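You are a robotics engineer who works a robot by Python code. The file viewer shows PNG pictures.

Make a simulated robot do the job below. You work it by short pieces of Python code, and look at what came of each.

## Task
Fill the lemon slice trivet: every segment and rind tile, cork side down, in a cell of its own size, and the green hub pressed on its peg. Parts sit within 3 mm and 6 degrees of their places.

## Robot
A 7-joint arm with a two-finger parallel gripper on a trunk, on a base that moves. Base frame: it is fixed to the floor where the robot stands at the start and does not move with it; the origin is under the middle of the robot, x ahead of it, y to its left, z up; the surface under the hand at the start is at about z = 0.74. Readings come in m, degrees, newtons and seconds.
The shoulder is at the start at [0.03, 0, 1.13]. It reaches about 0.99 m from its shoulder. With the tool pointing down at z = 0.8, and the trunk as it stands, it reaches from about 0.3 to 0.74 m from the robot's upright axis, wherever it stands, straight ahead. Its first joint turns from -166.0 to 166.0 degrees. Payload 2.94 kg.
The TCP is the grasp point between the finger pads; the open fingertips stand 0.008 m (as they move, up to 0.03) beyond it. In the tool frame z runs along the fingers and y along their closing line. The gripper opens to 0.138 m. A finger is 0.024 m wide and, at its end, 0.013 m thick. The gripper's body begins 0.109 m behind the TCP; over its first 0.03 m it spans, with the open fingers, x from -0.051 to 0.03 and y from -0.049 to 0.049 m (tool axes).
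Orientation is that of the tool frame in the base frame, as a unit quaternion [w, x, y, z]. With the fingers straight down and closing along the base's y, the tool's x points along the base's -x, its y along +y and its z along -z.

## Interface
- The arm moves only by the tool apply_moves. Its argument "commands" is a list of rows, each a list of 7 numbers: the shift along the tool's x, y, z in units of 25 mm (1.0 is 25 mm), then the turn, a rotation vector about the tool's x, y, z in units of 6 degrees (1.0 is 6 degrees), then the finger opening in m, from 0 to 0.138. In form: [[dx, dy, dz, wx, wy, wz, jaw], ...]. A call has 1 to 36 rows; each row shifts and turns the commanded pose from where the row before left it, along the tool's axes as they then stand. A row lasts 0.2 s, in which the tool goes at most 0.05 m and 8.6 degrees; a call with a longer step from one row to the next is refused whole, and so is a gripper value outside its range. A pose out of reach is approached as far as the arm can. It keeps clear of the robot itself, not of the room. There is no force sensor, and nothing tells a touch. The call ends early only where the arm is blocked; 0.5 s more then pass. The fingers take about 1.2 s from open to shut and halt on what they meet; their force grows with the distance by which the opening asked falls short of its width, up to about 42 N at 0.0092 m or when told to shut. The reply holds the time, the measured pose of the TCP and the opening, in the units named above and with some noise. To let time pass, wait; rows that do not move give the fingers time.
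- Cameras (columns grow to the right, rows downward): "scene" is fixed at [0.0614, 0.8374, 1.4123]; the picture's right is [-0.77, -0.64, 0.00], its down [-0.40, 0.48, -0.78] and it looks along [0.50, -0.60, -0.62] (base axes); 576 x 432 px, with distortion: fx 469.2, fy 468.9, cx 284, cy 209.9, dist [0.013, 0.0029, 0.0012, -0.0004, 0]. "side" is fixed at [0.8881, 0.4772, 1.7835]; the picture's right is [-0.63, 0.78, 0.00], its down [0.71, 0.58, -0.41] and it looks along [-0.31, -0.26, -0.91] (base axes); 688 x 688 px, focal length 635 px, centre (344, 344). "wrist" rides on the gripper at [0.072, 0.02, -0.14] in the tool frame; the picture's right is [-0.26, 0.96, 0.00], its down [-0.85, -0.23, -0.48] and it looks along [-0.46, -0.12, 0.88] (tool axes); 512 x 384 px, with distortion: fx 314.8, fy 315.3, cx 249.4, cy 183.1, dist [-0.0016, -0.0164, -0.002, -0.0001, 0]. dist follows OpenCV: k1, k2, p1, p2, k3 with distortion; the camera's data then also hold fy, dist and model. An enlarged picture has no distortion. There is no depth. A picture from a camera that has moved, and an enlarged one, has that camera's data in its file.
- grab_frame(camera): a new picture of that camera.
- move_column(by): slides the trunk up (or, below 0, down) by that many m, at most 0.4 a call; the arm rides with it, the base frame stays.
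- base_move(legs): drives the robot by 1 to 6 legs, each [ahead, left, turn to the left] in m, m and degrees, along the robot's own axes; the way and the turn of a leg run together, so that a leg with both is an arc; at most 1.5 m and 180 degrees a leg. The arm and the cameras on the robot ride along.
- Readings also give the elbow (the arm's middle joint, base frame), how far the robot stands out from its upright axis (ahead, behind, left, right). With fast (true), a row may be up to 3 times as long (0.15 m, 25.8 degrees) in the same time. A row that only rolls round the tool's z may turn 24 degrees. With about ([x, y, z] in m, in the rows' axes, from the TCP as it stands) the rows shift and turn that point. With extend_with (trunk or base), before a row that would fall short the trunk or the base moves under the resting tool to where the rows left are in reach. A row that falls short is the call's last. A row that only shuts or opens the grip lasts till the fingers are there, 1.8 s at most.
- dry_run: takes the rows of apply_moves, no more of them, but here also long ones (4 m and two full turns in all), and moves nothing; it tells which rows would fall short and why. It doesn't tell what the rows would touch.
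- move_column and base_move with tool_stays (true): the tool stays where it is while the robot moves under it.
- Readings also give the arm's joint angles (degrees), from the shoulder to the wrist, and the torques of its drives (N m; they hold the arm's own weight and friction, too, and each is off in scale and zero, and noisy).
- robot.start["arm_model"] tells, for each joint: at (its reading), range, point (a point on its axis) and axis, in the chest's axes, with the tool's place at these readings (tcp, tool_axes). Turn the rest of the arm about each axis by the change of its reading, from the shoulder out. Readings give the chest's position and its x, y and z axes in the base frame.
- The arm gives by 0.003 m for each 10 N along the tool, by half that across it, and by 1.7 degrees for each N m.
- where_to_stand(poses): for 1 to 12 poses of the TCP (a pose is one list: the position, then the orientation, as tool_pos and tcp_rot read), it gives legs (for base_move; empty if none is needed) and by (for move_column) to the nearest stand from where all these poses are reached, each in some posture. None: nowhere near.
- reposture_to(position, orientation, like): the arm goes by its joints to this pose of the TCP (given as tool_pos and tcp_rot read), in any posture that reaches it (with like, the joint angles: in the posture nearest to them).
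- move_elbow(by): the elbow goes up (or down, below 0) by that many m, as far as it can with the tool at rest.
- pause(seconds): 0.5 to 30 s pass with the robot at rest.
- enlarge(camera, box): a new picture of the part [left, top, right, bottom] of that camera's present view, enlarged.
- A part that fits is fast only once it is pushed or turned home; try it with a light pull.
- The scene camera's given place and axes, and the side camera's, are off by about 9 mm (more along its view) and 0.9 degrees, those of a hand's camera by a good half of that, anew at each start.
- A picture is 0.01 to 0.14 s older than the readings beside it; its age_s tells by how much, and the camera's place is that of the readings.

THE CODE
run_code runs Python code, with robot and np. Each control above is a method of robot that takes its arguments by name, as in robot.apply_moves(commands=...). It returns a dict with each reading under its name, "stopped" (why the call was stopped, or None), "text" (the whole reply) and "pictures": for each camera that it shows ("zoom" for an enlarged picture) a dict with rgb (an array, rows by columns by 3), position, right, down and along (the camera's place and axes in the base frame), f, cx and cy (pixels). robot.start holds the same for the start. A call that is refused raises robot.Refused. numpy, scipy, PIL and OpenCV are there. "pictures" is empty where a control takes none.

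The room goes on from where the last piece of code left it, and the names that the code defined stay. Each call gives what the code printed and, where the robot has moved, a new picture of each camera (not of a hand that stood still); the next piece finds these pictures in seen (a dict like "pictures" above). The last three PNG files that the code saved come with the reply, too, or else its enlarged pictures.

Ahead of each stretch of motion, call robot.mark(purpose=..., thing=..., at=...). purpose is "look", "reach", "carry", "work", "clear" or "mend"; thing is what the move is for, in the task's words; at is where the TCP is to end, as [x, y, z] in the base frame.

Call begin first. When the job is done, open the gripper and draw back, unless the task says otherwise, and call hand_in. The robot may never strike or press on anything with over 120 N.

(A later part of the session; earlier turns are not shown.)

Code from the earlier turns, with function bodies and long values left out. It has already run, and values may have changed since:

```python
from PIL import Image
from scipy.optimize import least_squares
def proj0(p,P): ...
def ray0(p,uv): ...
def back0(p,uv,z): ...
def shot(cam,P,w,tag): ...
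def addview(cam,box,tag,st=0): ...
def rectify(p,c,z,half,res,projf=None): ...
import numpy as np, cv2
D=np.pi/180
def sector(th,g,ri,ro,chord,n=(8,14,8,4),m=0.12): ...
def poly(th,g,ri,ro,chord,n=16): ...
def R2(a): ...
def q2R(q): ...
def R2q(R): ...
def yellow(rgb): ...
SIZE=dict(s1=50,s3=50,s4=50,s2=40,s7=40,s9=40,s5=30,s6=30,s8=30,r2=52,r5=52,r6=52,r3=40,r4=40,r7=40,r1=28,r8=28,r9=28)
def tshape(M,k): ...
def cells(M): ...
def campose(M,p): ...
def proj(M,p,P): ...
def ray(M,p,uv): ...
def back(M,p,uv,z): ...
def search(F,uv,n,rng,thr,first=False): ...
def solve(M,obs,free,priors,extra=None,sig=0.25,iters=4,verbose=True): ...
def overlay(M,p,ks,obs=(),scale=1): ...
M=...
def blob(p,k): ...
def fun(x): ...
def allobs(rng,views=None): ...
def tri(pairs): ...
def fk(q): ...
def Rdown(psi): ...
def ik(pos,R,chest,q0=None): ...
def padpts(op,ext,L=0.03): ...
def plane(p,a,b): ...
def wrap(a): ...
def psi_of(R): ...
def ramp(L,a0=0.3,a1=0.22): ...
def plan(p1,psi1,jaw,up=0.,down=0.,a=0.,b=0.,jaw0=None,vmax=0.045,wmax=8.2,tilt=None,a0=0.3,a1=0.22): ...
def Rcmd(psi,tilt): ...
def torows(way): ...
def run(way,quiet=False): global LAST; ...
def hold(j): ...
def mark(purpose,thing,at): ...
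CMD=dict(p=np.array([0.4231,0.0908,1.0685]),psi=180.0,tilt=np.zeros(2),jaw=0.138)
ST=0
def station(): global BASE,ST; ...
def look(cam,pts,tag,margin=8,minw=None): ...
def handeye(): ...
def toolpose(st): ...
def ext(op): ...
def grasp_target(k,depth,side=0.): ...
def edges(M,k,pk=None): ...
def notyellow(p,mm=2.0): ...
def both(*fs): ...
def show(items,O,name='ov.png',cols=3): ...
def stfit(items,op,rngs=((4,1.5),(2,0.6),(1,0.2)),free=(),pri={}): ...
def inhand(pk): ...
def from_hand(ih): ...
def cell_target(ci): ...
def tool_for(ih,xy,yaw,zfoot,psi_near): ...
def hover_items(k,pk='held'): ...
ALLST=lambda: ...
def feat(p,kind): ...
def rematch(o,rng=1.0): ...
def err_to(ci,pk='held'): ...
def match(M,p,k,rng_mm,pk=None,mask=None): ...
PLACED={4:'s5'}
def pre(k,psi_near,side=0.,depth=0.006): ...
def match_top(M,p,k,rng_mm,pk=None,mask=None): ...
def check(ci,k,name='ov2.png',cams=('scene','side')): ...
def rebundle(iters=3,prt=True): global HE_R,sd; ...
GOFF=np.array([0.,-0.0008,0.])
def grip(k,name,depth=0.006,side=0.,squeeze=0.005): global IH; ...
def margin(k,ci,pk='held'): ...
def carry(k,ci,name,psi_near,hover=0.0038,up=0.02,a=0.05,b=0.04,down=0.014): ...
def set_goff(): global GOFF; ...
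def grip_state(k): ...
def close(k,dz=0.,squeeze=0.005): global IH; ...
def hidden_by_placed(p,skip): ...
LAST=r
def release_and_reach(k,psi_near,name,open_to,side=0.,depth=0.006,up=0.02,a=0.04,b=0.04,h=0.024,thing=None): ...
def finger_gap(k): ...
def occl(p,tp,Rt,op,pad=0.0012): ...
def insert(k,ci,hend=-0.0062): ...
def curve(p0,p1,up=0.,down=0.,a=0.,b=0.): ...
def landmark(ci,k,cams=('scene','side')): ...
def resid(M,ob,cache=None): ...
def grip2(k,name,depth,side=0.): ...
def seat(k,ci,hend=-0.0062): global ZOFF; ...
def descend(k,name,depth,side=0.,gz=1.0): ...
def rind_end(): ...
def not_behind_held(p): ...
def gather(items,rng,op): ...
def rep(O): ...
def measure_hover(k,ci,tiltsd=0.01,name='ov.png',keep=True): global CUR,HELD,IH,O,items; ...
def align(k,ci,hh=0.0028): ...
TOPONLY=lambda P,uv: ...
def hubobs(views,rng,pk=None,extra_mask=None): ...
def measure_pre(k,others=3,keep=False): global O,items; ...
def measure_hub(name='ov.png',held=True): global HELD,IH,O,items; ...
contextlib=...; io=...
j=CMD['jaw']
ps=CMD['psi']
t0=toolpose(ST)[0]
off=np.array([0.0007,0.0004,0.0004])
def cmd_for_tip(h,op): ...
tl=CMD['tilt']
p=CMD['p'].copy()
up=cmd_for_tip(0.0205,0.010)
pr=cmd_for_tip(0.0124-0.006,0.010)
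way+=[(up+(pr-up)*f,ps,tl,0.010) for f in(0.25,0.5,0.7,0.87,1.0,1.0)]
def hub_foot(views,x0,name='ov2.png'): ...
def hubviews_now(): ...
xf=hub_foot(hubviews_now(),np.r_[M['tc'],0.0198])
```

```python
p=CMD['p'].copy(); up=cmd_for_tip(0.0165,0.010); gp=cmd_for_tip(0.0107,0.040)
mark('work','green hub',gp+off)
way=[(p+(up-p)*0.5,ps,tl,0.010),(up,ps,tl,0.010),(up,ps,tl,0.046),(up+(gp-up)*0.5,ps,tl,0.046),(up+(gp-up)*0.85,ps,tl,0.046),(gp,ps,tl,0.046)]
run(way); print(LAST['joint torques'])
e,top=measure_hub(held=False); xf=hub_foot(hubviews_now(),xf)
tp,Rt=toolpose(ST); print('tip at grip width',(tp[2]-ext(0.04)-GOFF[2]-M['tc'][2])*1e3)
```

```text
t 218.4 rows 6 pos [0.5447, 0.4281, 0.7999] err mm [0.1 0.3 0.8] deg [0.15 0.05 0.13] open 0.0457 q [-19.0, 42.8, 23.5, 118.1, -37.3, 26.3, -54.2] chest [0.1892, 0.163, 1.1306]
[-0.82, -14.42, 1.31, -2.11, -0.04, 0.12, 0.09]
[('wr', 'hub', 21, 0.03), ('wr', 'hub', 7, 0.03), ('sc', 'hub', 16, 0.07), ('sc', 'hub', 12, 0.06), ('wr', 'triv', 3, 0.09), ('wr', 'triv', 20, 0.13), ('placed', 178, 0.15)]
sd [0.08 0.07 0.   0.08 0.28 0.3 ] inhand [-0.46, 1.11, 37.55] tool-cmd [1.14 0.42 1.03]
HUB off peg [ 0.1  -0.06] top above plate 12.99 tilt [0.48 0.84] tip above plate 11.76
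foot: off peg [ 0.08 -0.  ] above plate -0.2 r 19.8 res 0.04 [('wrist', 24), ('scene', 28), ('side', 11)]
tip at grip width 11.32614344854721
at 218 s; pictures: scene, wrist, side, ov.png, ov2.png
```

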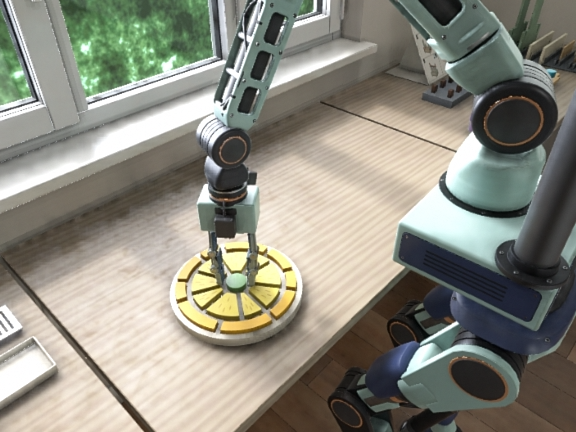

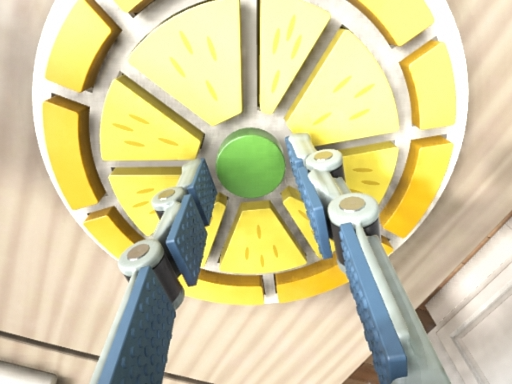

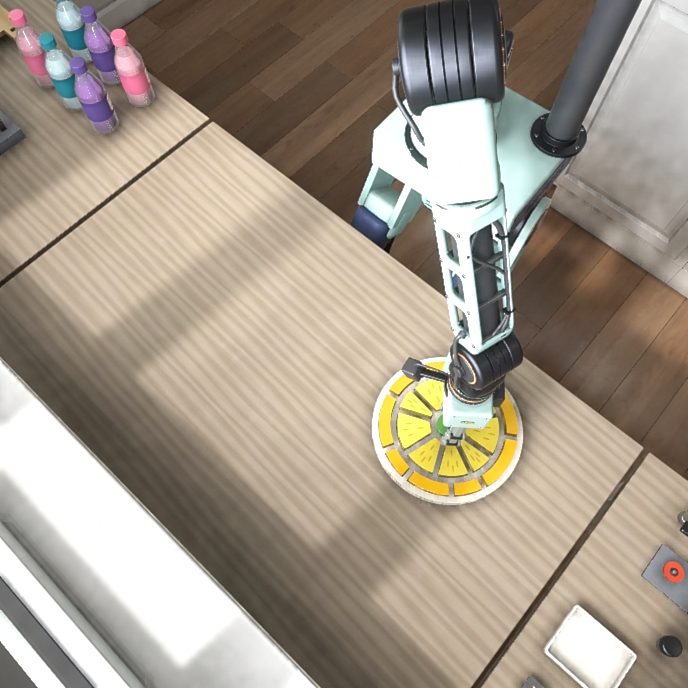

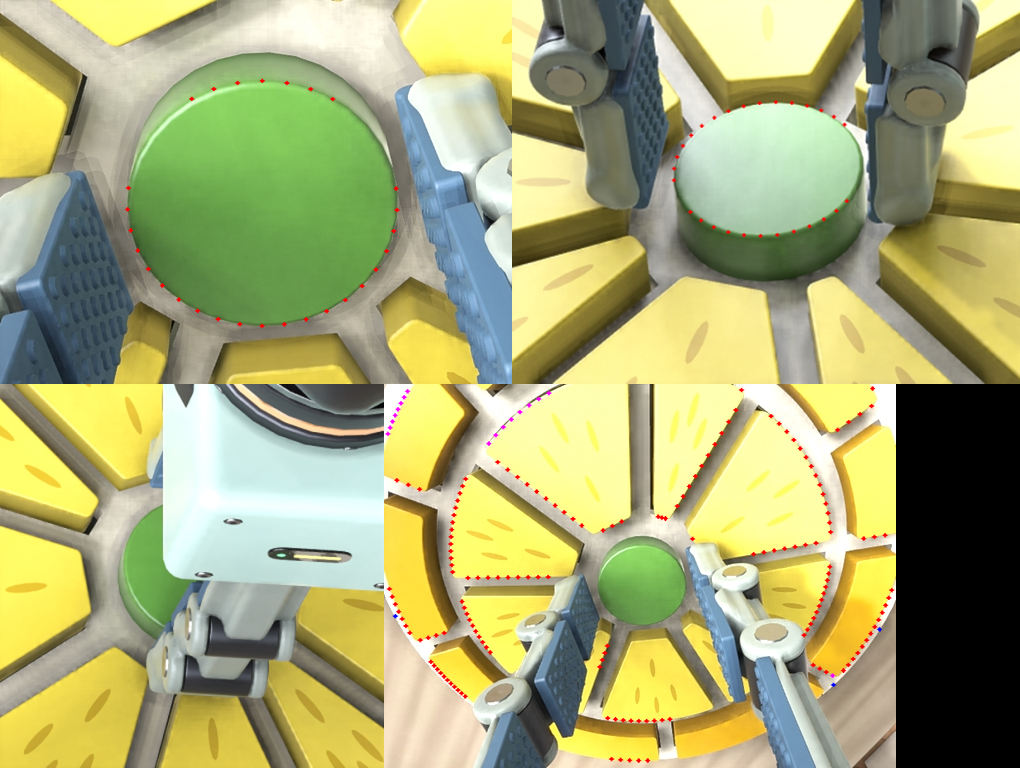

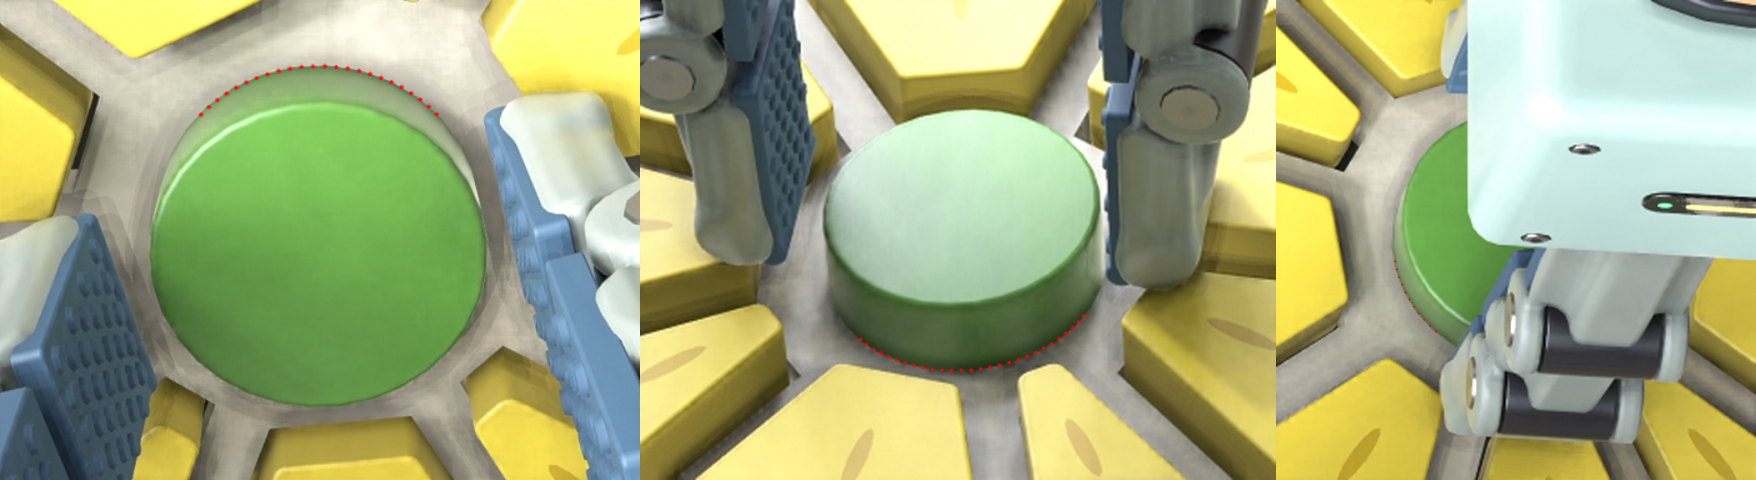

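```python
p=CMD['p']+[0,0,-0.0009]
run([(p,ps,tl,0.046),(p,ps,tl,0.0372)]); tq0=np.array(LAST['joint torques']); print(tq0)
e,top=measure_hub(held=False); t0=toolpose(ST)[0]
mark('work','green hub',p+off+[0,0,0.0025])
run([(p+[0,0,0.0013],ps,tl,0.0372),(p+[0,0,0.0025],ps,tl,0.0372),(p+[0,0,0.0025],ps,tl,0.0372)]); print(np.array(LAST['joint torques'])-tq0)
e,top=measure_hub(held=False); xf=hub_foot(hubviews_now(),xf); print('hand rose',(toolpose(ST)[0]-t0)*1e3)
```

```text
t 219.1 rows 2 pos [0.5443, 0.4282, 0.8] err mm [-0.3  0.4  1.8] deg [0.15 0.05 0.13] open 0.0396 q [-19.0, 42.8, 23.5, 118.1, -37.2, 26.4, -54.2] chest [0.1891, 0.1629, 1.1305]
[-3.10e-01 -1.46e+01  1.13e+00 -2.56e+00 -1.10e-01  1.00e-02  1.20e-01]
[('wr', 'hub', 13, 0.04), ('wr', 'hub', 7, 0.02), ('sc', 'hub', 12, 0.07), ('sc', 'hub', 11, 0.04), ('wr', 'triv', 4, 0.05), ('wr', 'triv', 20, 0.11), ('placed', 176, 0.18)]
sd [0.09 0.08 0.   0.08 0.29 0.31] inhand [-0.23, 0.74, 37.63] tool-cmd [0.69 0.42 2.02]
HUB off peg [ 0.06 -0.08] top above plate 13.01 tilt [0.49 0.87] tip above plate 11.4
t 219.8 rows 3 pos [0.5443, 0.4282, 0.8] err mm [-0.3  0.4 -0.7] deg [0.15 0.05 0.13] open 0.0396 q [-19.0, 42.8, 23.5, 118.1, -37.2, 26.4, -54.2] chest [0.1891, 0.1629, 1.1304]
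[ 0.22 -0.84  0.91 -2.08  0.01 -0.21 -0.11]
[('wr', 'hub', 13, 0.05), ('wr', 'hub', 7, 0.04), ('sc', 'hub', 12, 0.06), ('sc', 'hub', 11, 0.05), ('wr', 'triv', 4, 0.06), ('wr', 'triv', 19, 0.16), ('placed', 176, 0.16)]
sd [0.09 0.08 0.   0.08 0.29 0.31] inhand [-0.2, 0.76, 37.55] tool-cmd [ 0.69  0.49 -0.54]
HUB off peg [ 0.06 -0.05] top above plate 13.02 tilt [0.49 0.89] tip above plate 11.33
foot: off peg [0.1  0.03] above plate -0.18 r 19.8 res 0.05 [('wrist', 24), ('scene', 28), ('side', 11)]
hand rose [ 0.00047653  0.07259947 -0.06575428]
at 220 s; pictures: scene, wrist, side, ov.png, ov2.png
```

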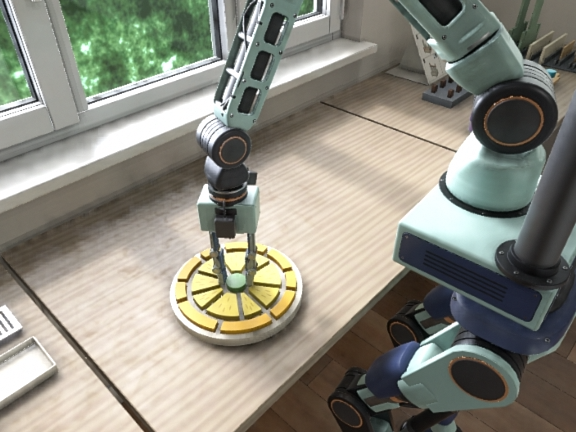

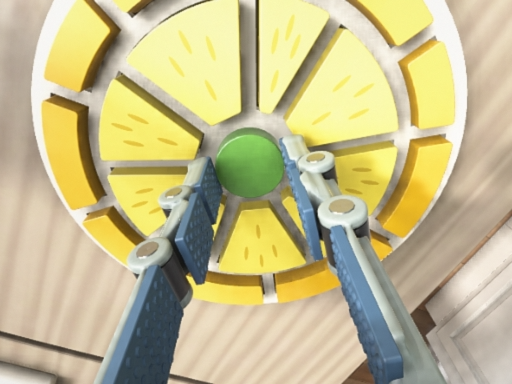

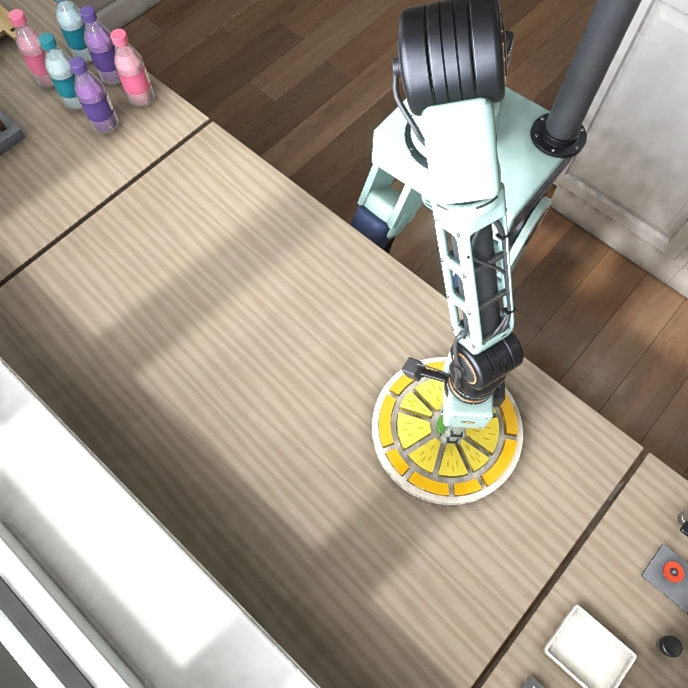

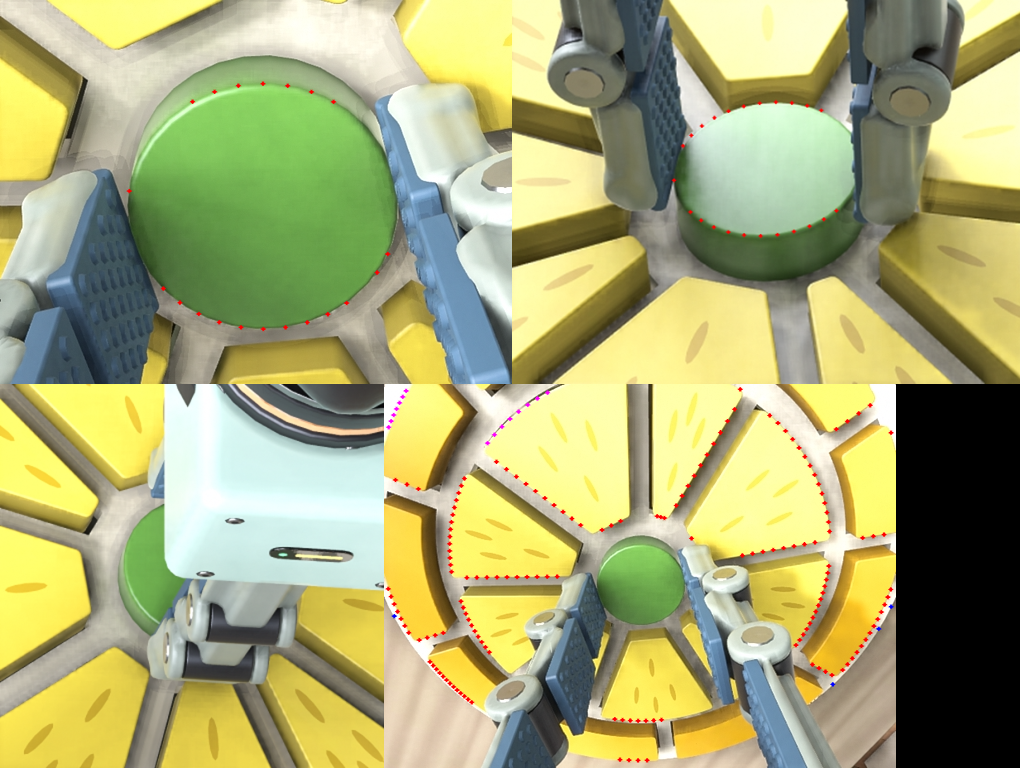

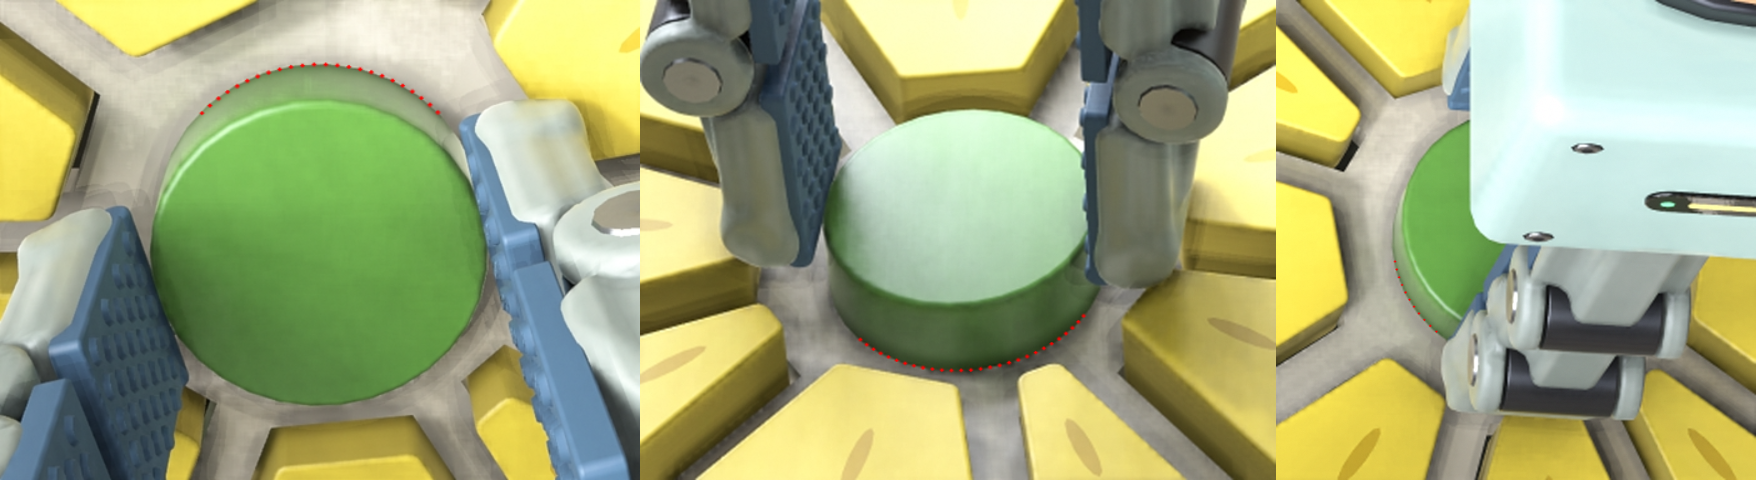

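```python
p=CMD['p']+[0,0,0.0016]
run([(p,ps,tl,0.0372),(p,ps,tl,0.0372)]); print(np.array(LAST['joint torques']),np.array(LAST['joint torques'])-tq0)
e,top=measure_hub(held=False); xf=hub_foot(hubviews_now(),xf); print('hand rose',(toolpose(ST)[0]-t0)*1e3)
```

```text
t 220.3 rows 2 pos [0.5443, 0.4282, 0.8001] err mm [-0.3  0.4 -2.2] deg [0.05 0.1  0.13] open 0.0396 q [-19.0, 42.8, 23.6, 118.1, -37.2, 26.5, -54.2] chest [0.1894, 0.1632, 1.1303]
[ -0.2  -17.87   2.47  -5.77  -0.18  -0.42   0.05] [ 0.11 -3.27  1.34 -3.21 -0.07 -0.43 -0.07]
[('wr', 'hub', 13, 0.05), ('wr', 'hub', 7, 0.05), ('sc', 'hub', 12, 0.06), ('sc', 'hub', 11, 0.05), ('wr', 'triv', 4, 0.11), ('wr', 'triv', 20, 0.14), ('placed', 177, 0.14)]
sd [0.09 0.08 0.   0.08 0.29 0.31] inhand [-0.19, 0.75, 37.6] tool-cmd [ 0.74  0.5  -2.12]
HUB off peg [ 0.07 -0.06] top above plate 12.99 tilt [0.5  0.93] tip above plate 11.36
foot: off peg [0.1  0.02] above plate -0.17 r 19.8 res 0.05 [('wrist', 24), ('scene', 28), ('side', 11)]
hand rose [ 0.04366649  0.08537641 -0.04038686]
at 220 s; pictures: scene, wrist, side, ov.png, ov2.png
```

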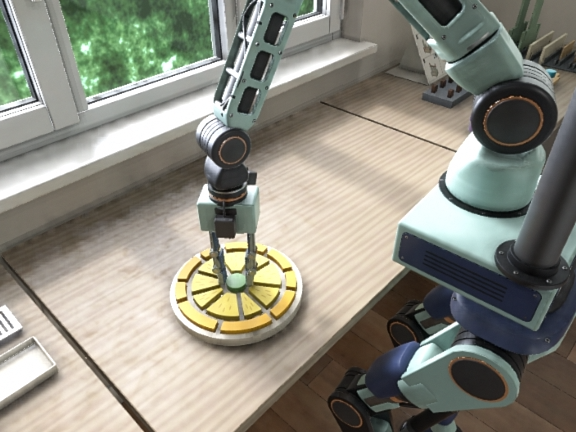

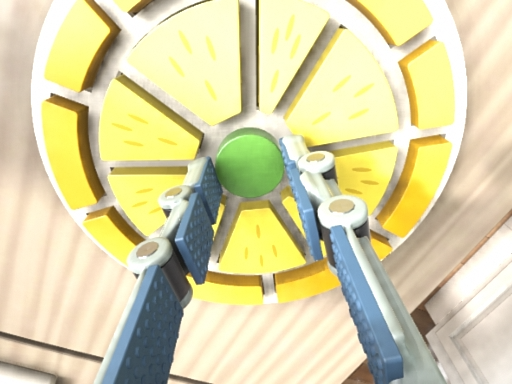

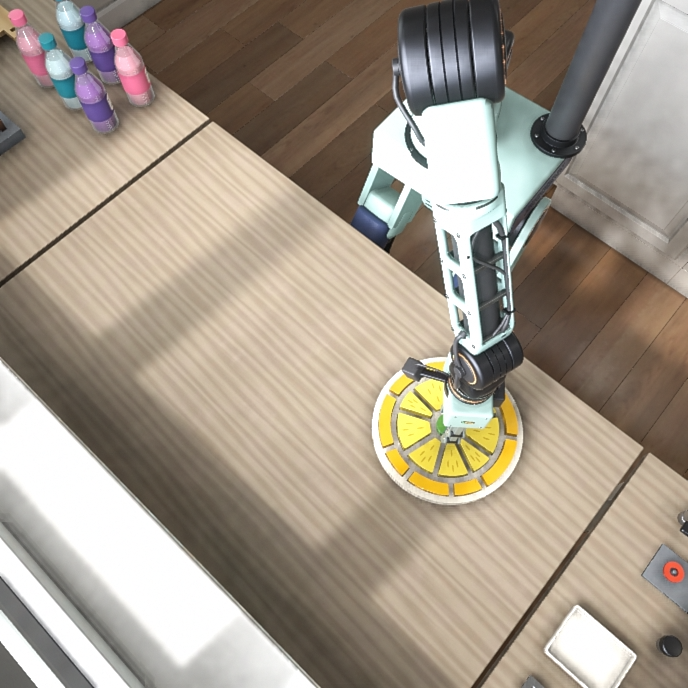

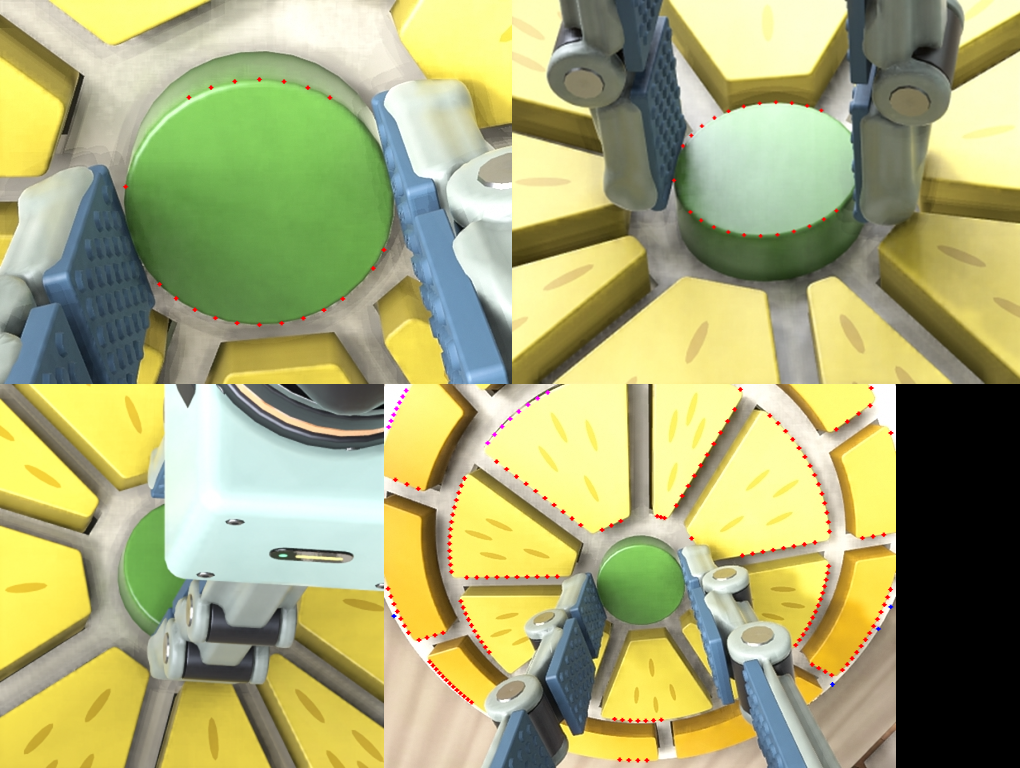

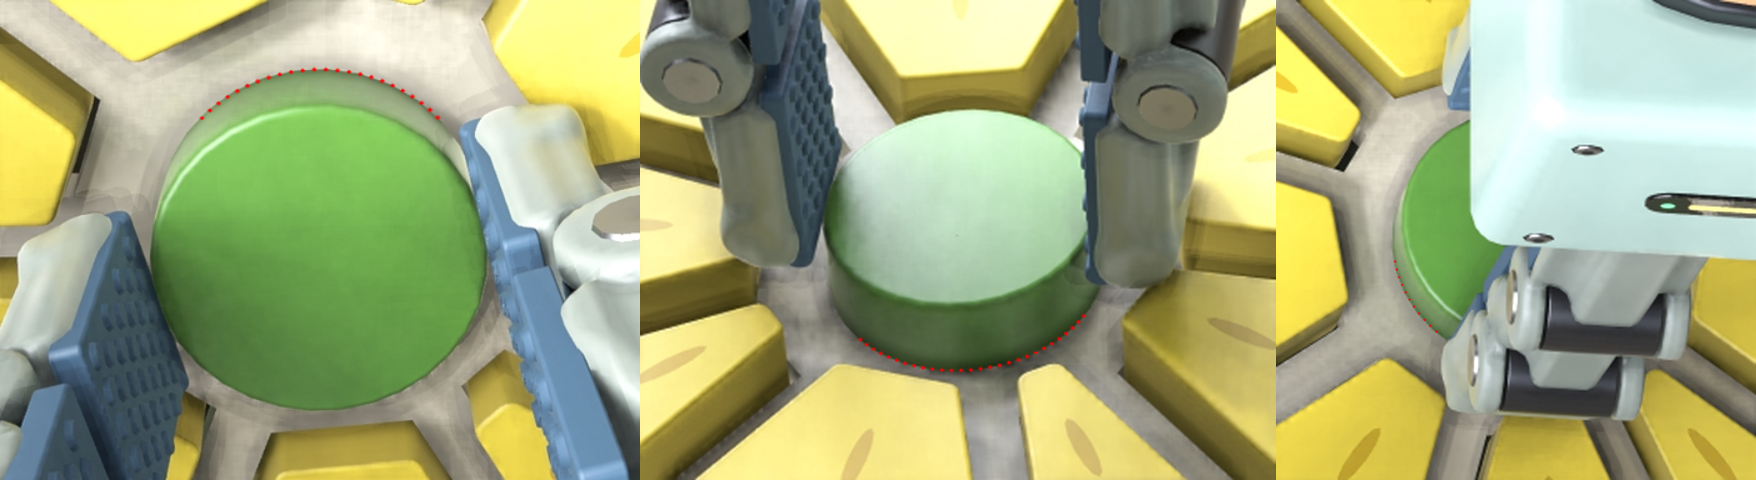

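```python
end=np.array([0.57,0.22,0.95]); mark('clear','green hub',end)
run([hold(0.048)],quiet=True)
way=plan(end,285,0.10,up=0.02,a=0.07,jaw0=0.048)
print(robot.dry_run(commands=torows(way))['text']); run(way)
g=station()
worst=np.zeros(3)
for ci,k in sorted(PLACED.items()):
    with contextlib.redirect_stdout(io.StringIO()): d=check(ci,k,None)
    print(k,SIZE[k],'cell',cells(M)[ci][:2],'off %.1f mm, dz %.1f mm, yaw %.1f, tilt %.1f'%(np.linalg.norm(d[:2])*1e3,d[3]*1e3,d[2]/D,np.linalg.norm(d[4:])/D))
Ph=edges(M,'hub','held')[0]
xf=hub_foot([look('scene',Ph,'hub',minw=48),look('side',Ph,'hub',minw=48)],xf)
a_=look('side',M['tc'],'t',minw=168); b_=look('scene',M['tc']-[0,0,0.005],'t',minw=152)
Of=gather([(a_,'triv',None),(b_,'triv',None)],1.5,LAST['opening']); print('trivet rim residual',rep(Of))
Image.fromarray(a_['rgb']).save('ov3.png'); Image.fromarray(b_['rgb']).resize((1008,761)).save('ov.png')
```

```text
every row is in reach
t 223.4 rows 10 pos [0.5717, 0.2181, 0.9503] err mm [ 1.7 -1.9  0.3] deg [0.16 0.02 0.37] open 0.1004 q [22.3, 14.9, 34.2, 128.6, -12.7, 39.7, -84.5] chest [0.1894, 0.163, 1.1305]
s4 50 cell ('s', 50) off 1.2 mm, dz -0.1 mm, yaw 0.0, tilt 0.6
s6 30 cell ('s', 30) off 0.8 mm, dz 0.1 mm, yaw 0.2, tilt 0.2
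s2 40 cell ('s', 40) off 0.8 mm, dz -0.3 mm, yaw -0.2, tilt 0.9
s1 50 cell ('s', 50) off 0.5 mm, dz -0.3 mm, yaw -0.2, tilt 0.9
s5 30 cell ('s', 30) off 1.7 mm, dz -0.4 mm, yaw -0.3, tilt 2.6
s3 50 cell ('s', 50) off 1.1 mm, dz -0.0 mm, yaw -0.2, tilt 0.4
s7 40 cell ('s', 40) off 0.4 mm, dz -0.1 mm, yaw -0.3, tilt 0.4
s9 40 cell ('s', 40) off 0.5 mm, dz -0.0 mm, yaw -0.9, tilt 0.4
s8 30 cell ('s', 30) off 0.1 mm, dz -0.0 mm, yaw 0.2, tilt 0.8
r2 52 cell ('r', 52) off 0.2 mm, dz 0.1 mm, yaw -0.1, tilt 1.9
r6 52 cell ('r', 52) off 0.3 mm, dz 0.4 mm, yaw 0.2, tilt 1.5
r7 40 cell ('r', 40) off 0.6 mm, dz -0.4 mm, yaw -0.3, tilt 2.5
r1 28 cell ('r', 28) off 0.6 mm, dz -0.1 mm, yaw -0.4, tilt 1.3
r4 40 cell ('r', 40) off 0.7 mm, dz -0.1 mm, yaw -0.9, tilt 0.7
r5 52 cell ('r', 52) off 0.8 mm, dz 0.2 mm, yaw -0.3, tilt 1.4
r8 28 cell ('r', 28) off 0.5 mm, dz -0.2 mm, yaw -1.4, tilt 1.5
r3 40 cell ('r', 40) off 0.4 mm, dz -0.2 mm, yaw 0.1, tilt 1.9
r9 28 cell ('r', 28) off 0.5 mm, dz -0.1 mm, yaw 0.3, tilt 0.1
foot: off peg [ 0.08 -0.04] above plate -0.22 r 19.8 res 0.04 [('scene', 28), ('side', 27)]
trivet rim residual [('si', 'triv', 55, 0.05), ('sc', 'triv', 49, 0.07)]
at 223 s; pictures: scene, wrist, side, ov2.png, ov3.png, ov.png
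```

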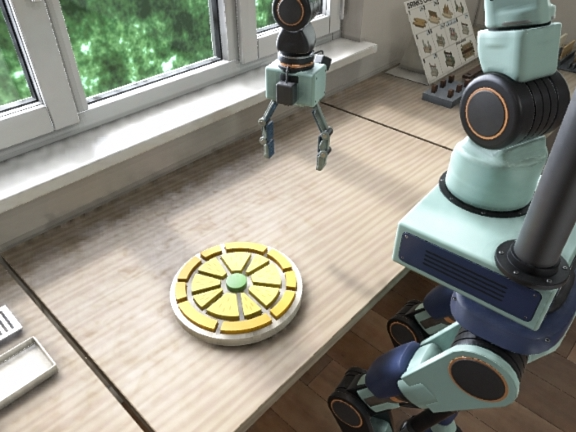

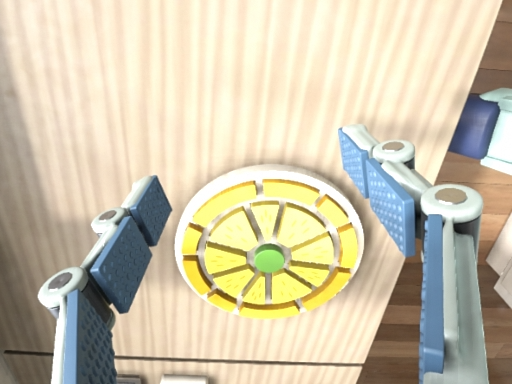

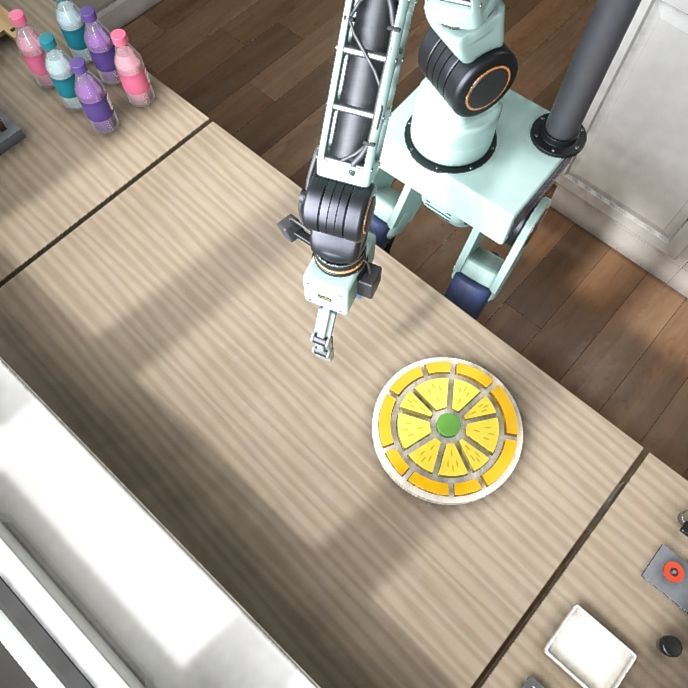

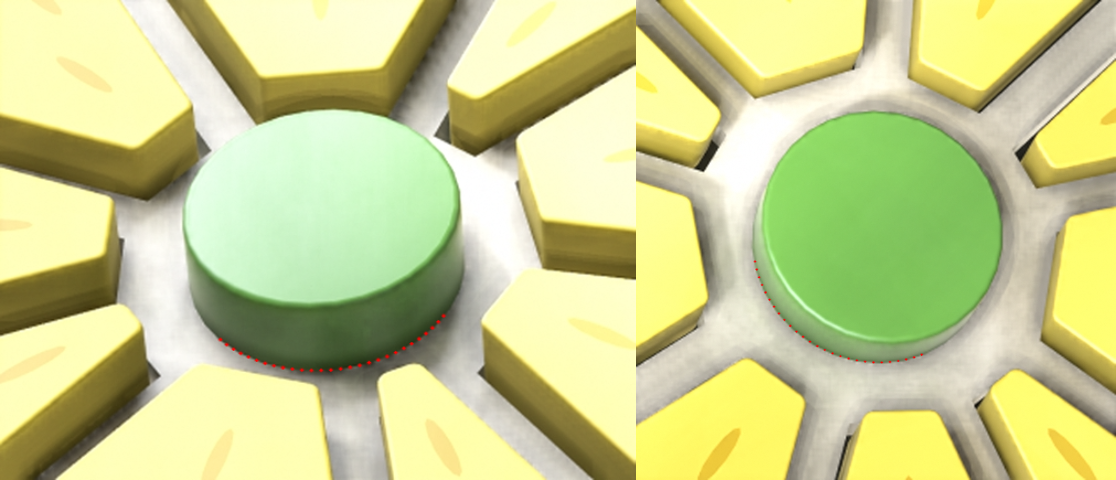

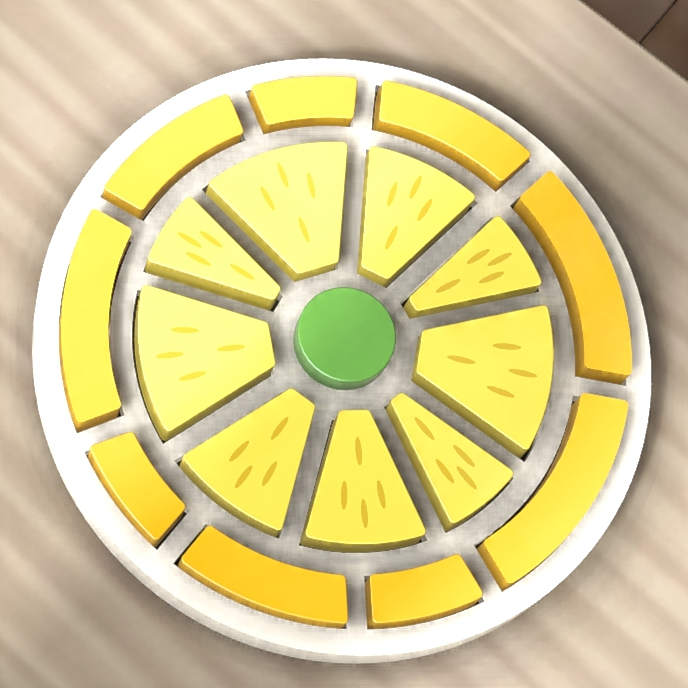

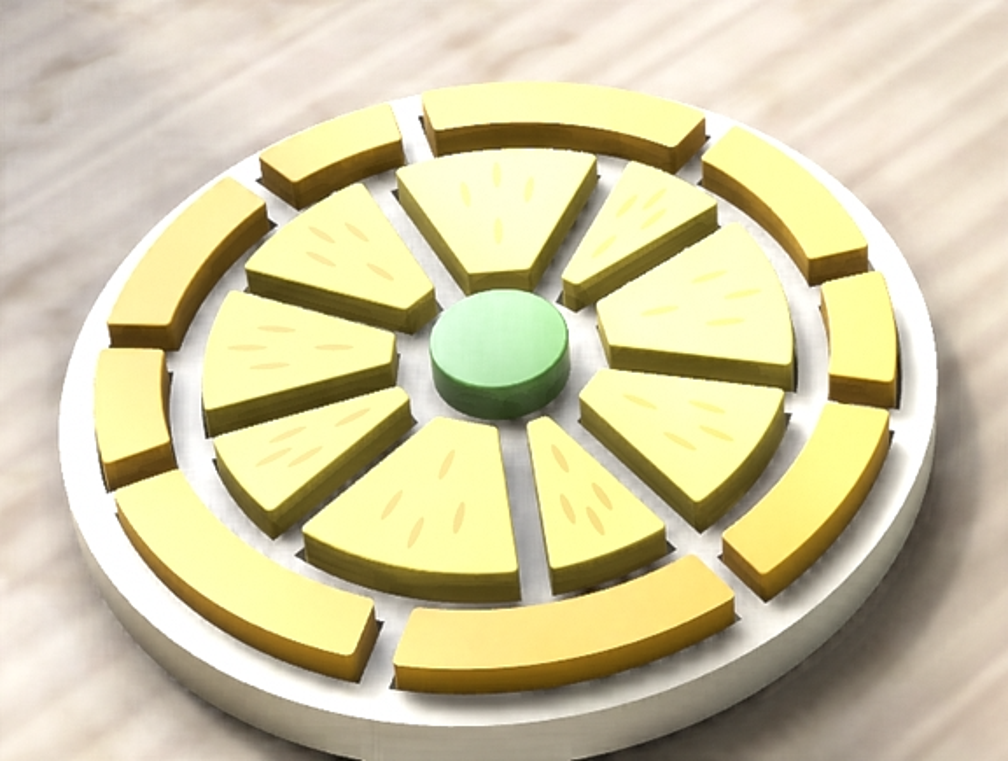

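Request:
hand_in()

```text
Handed in.
```

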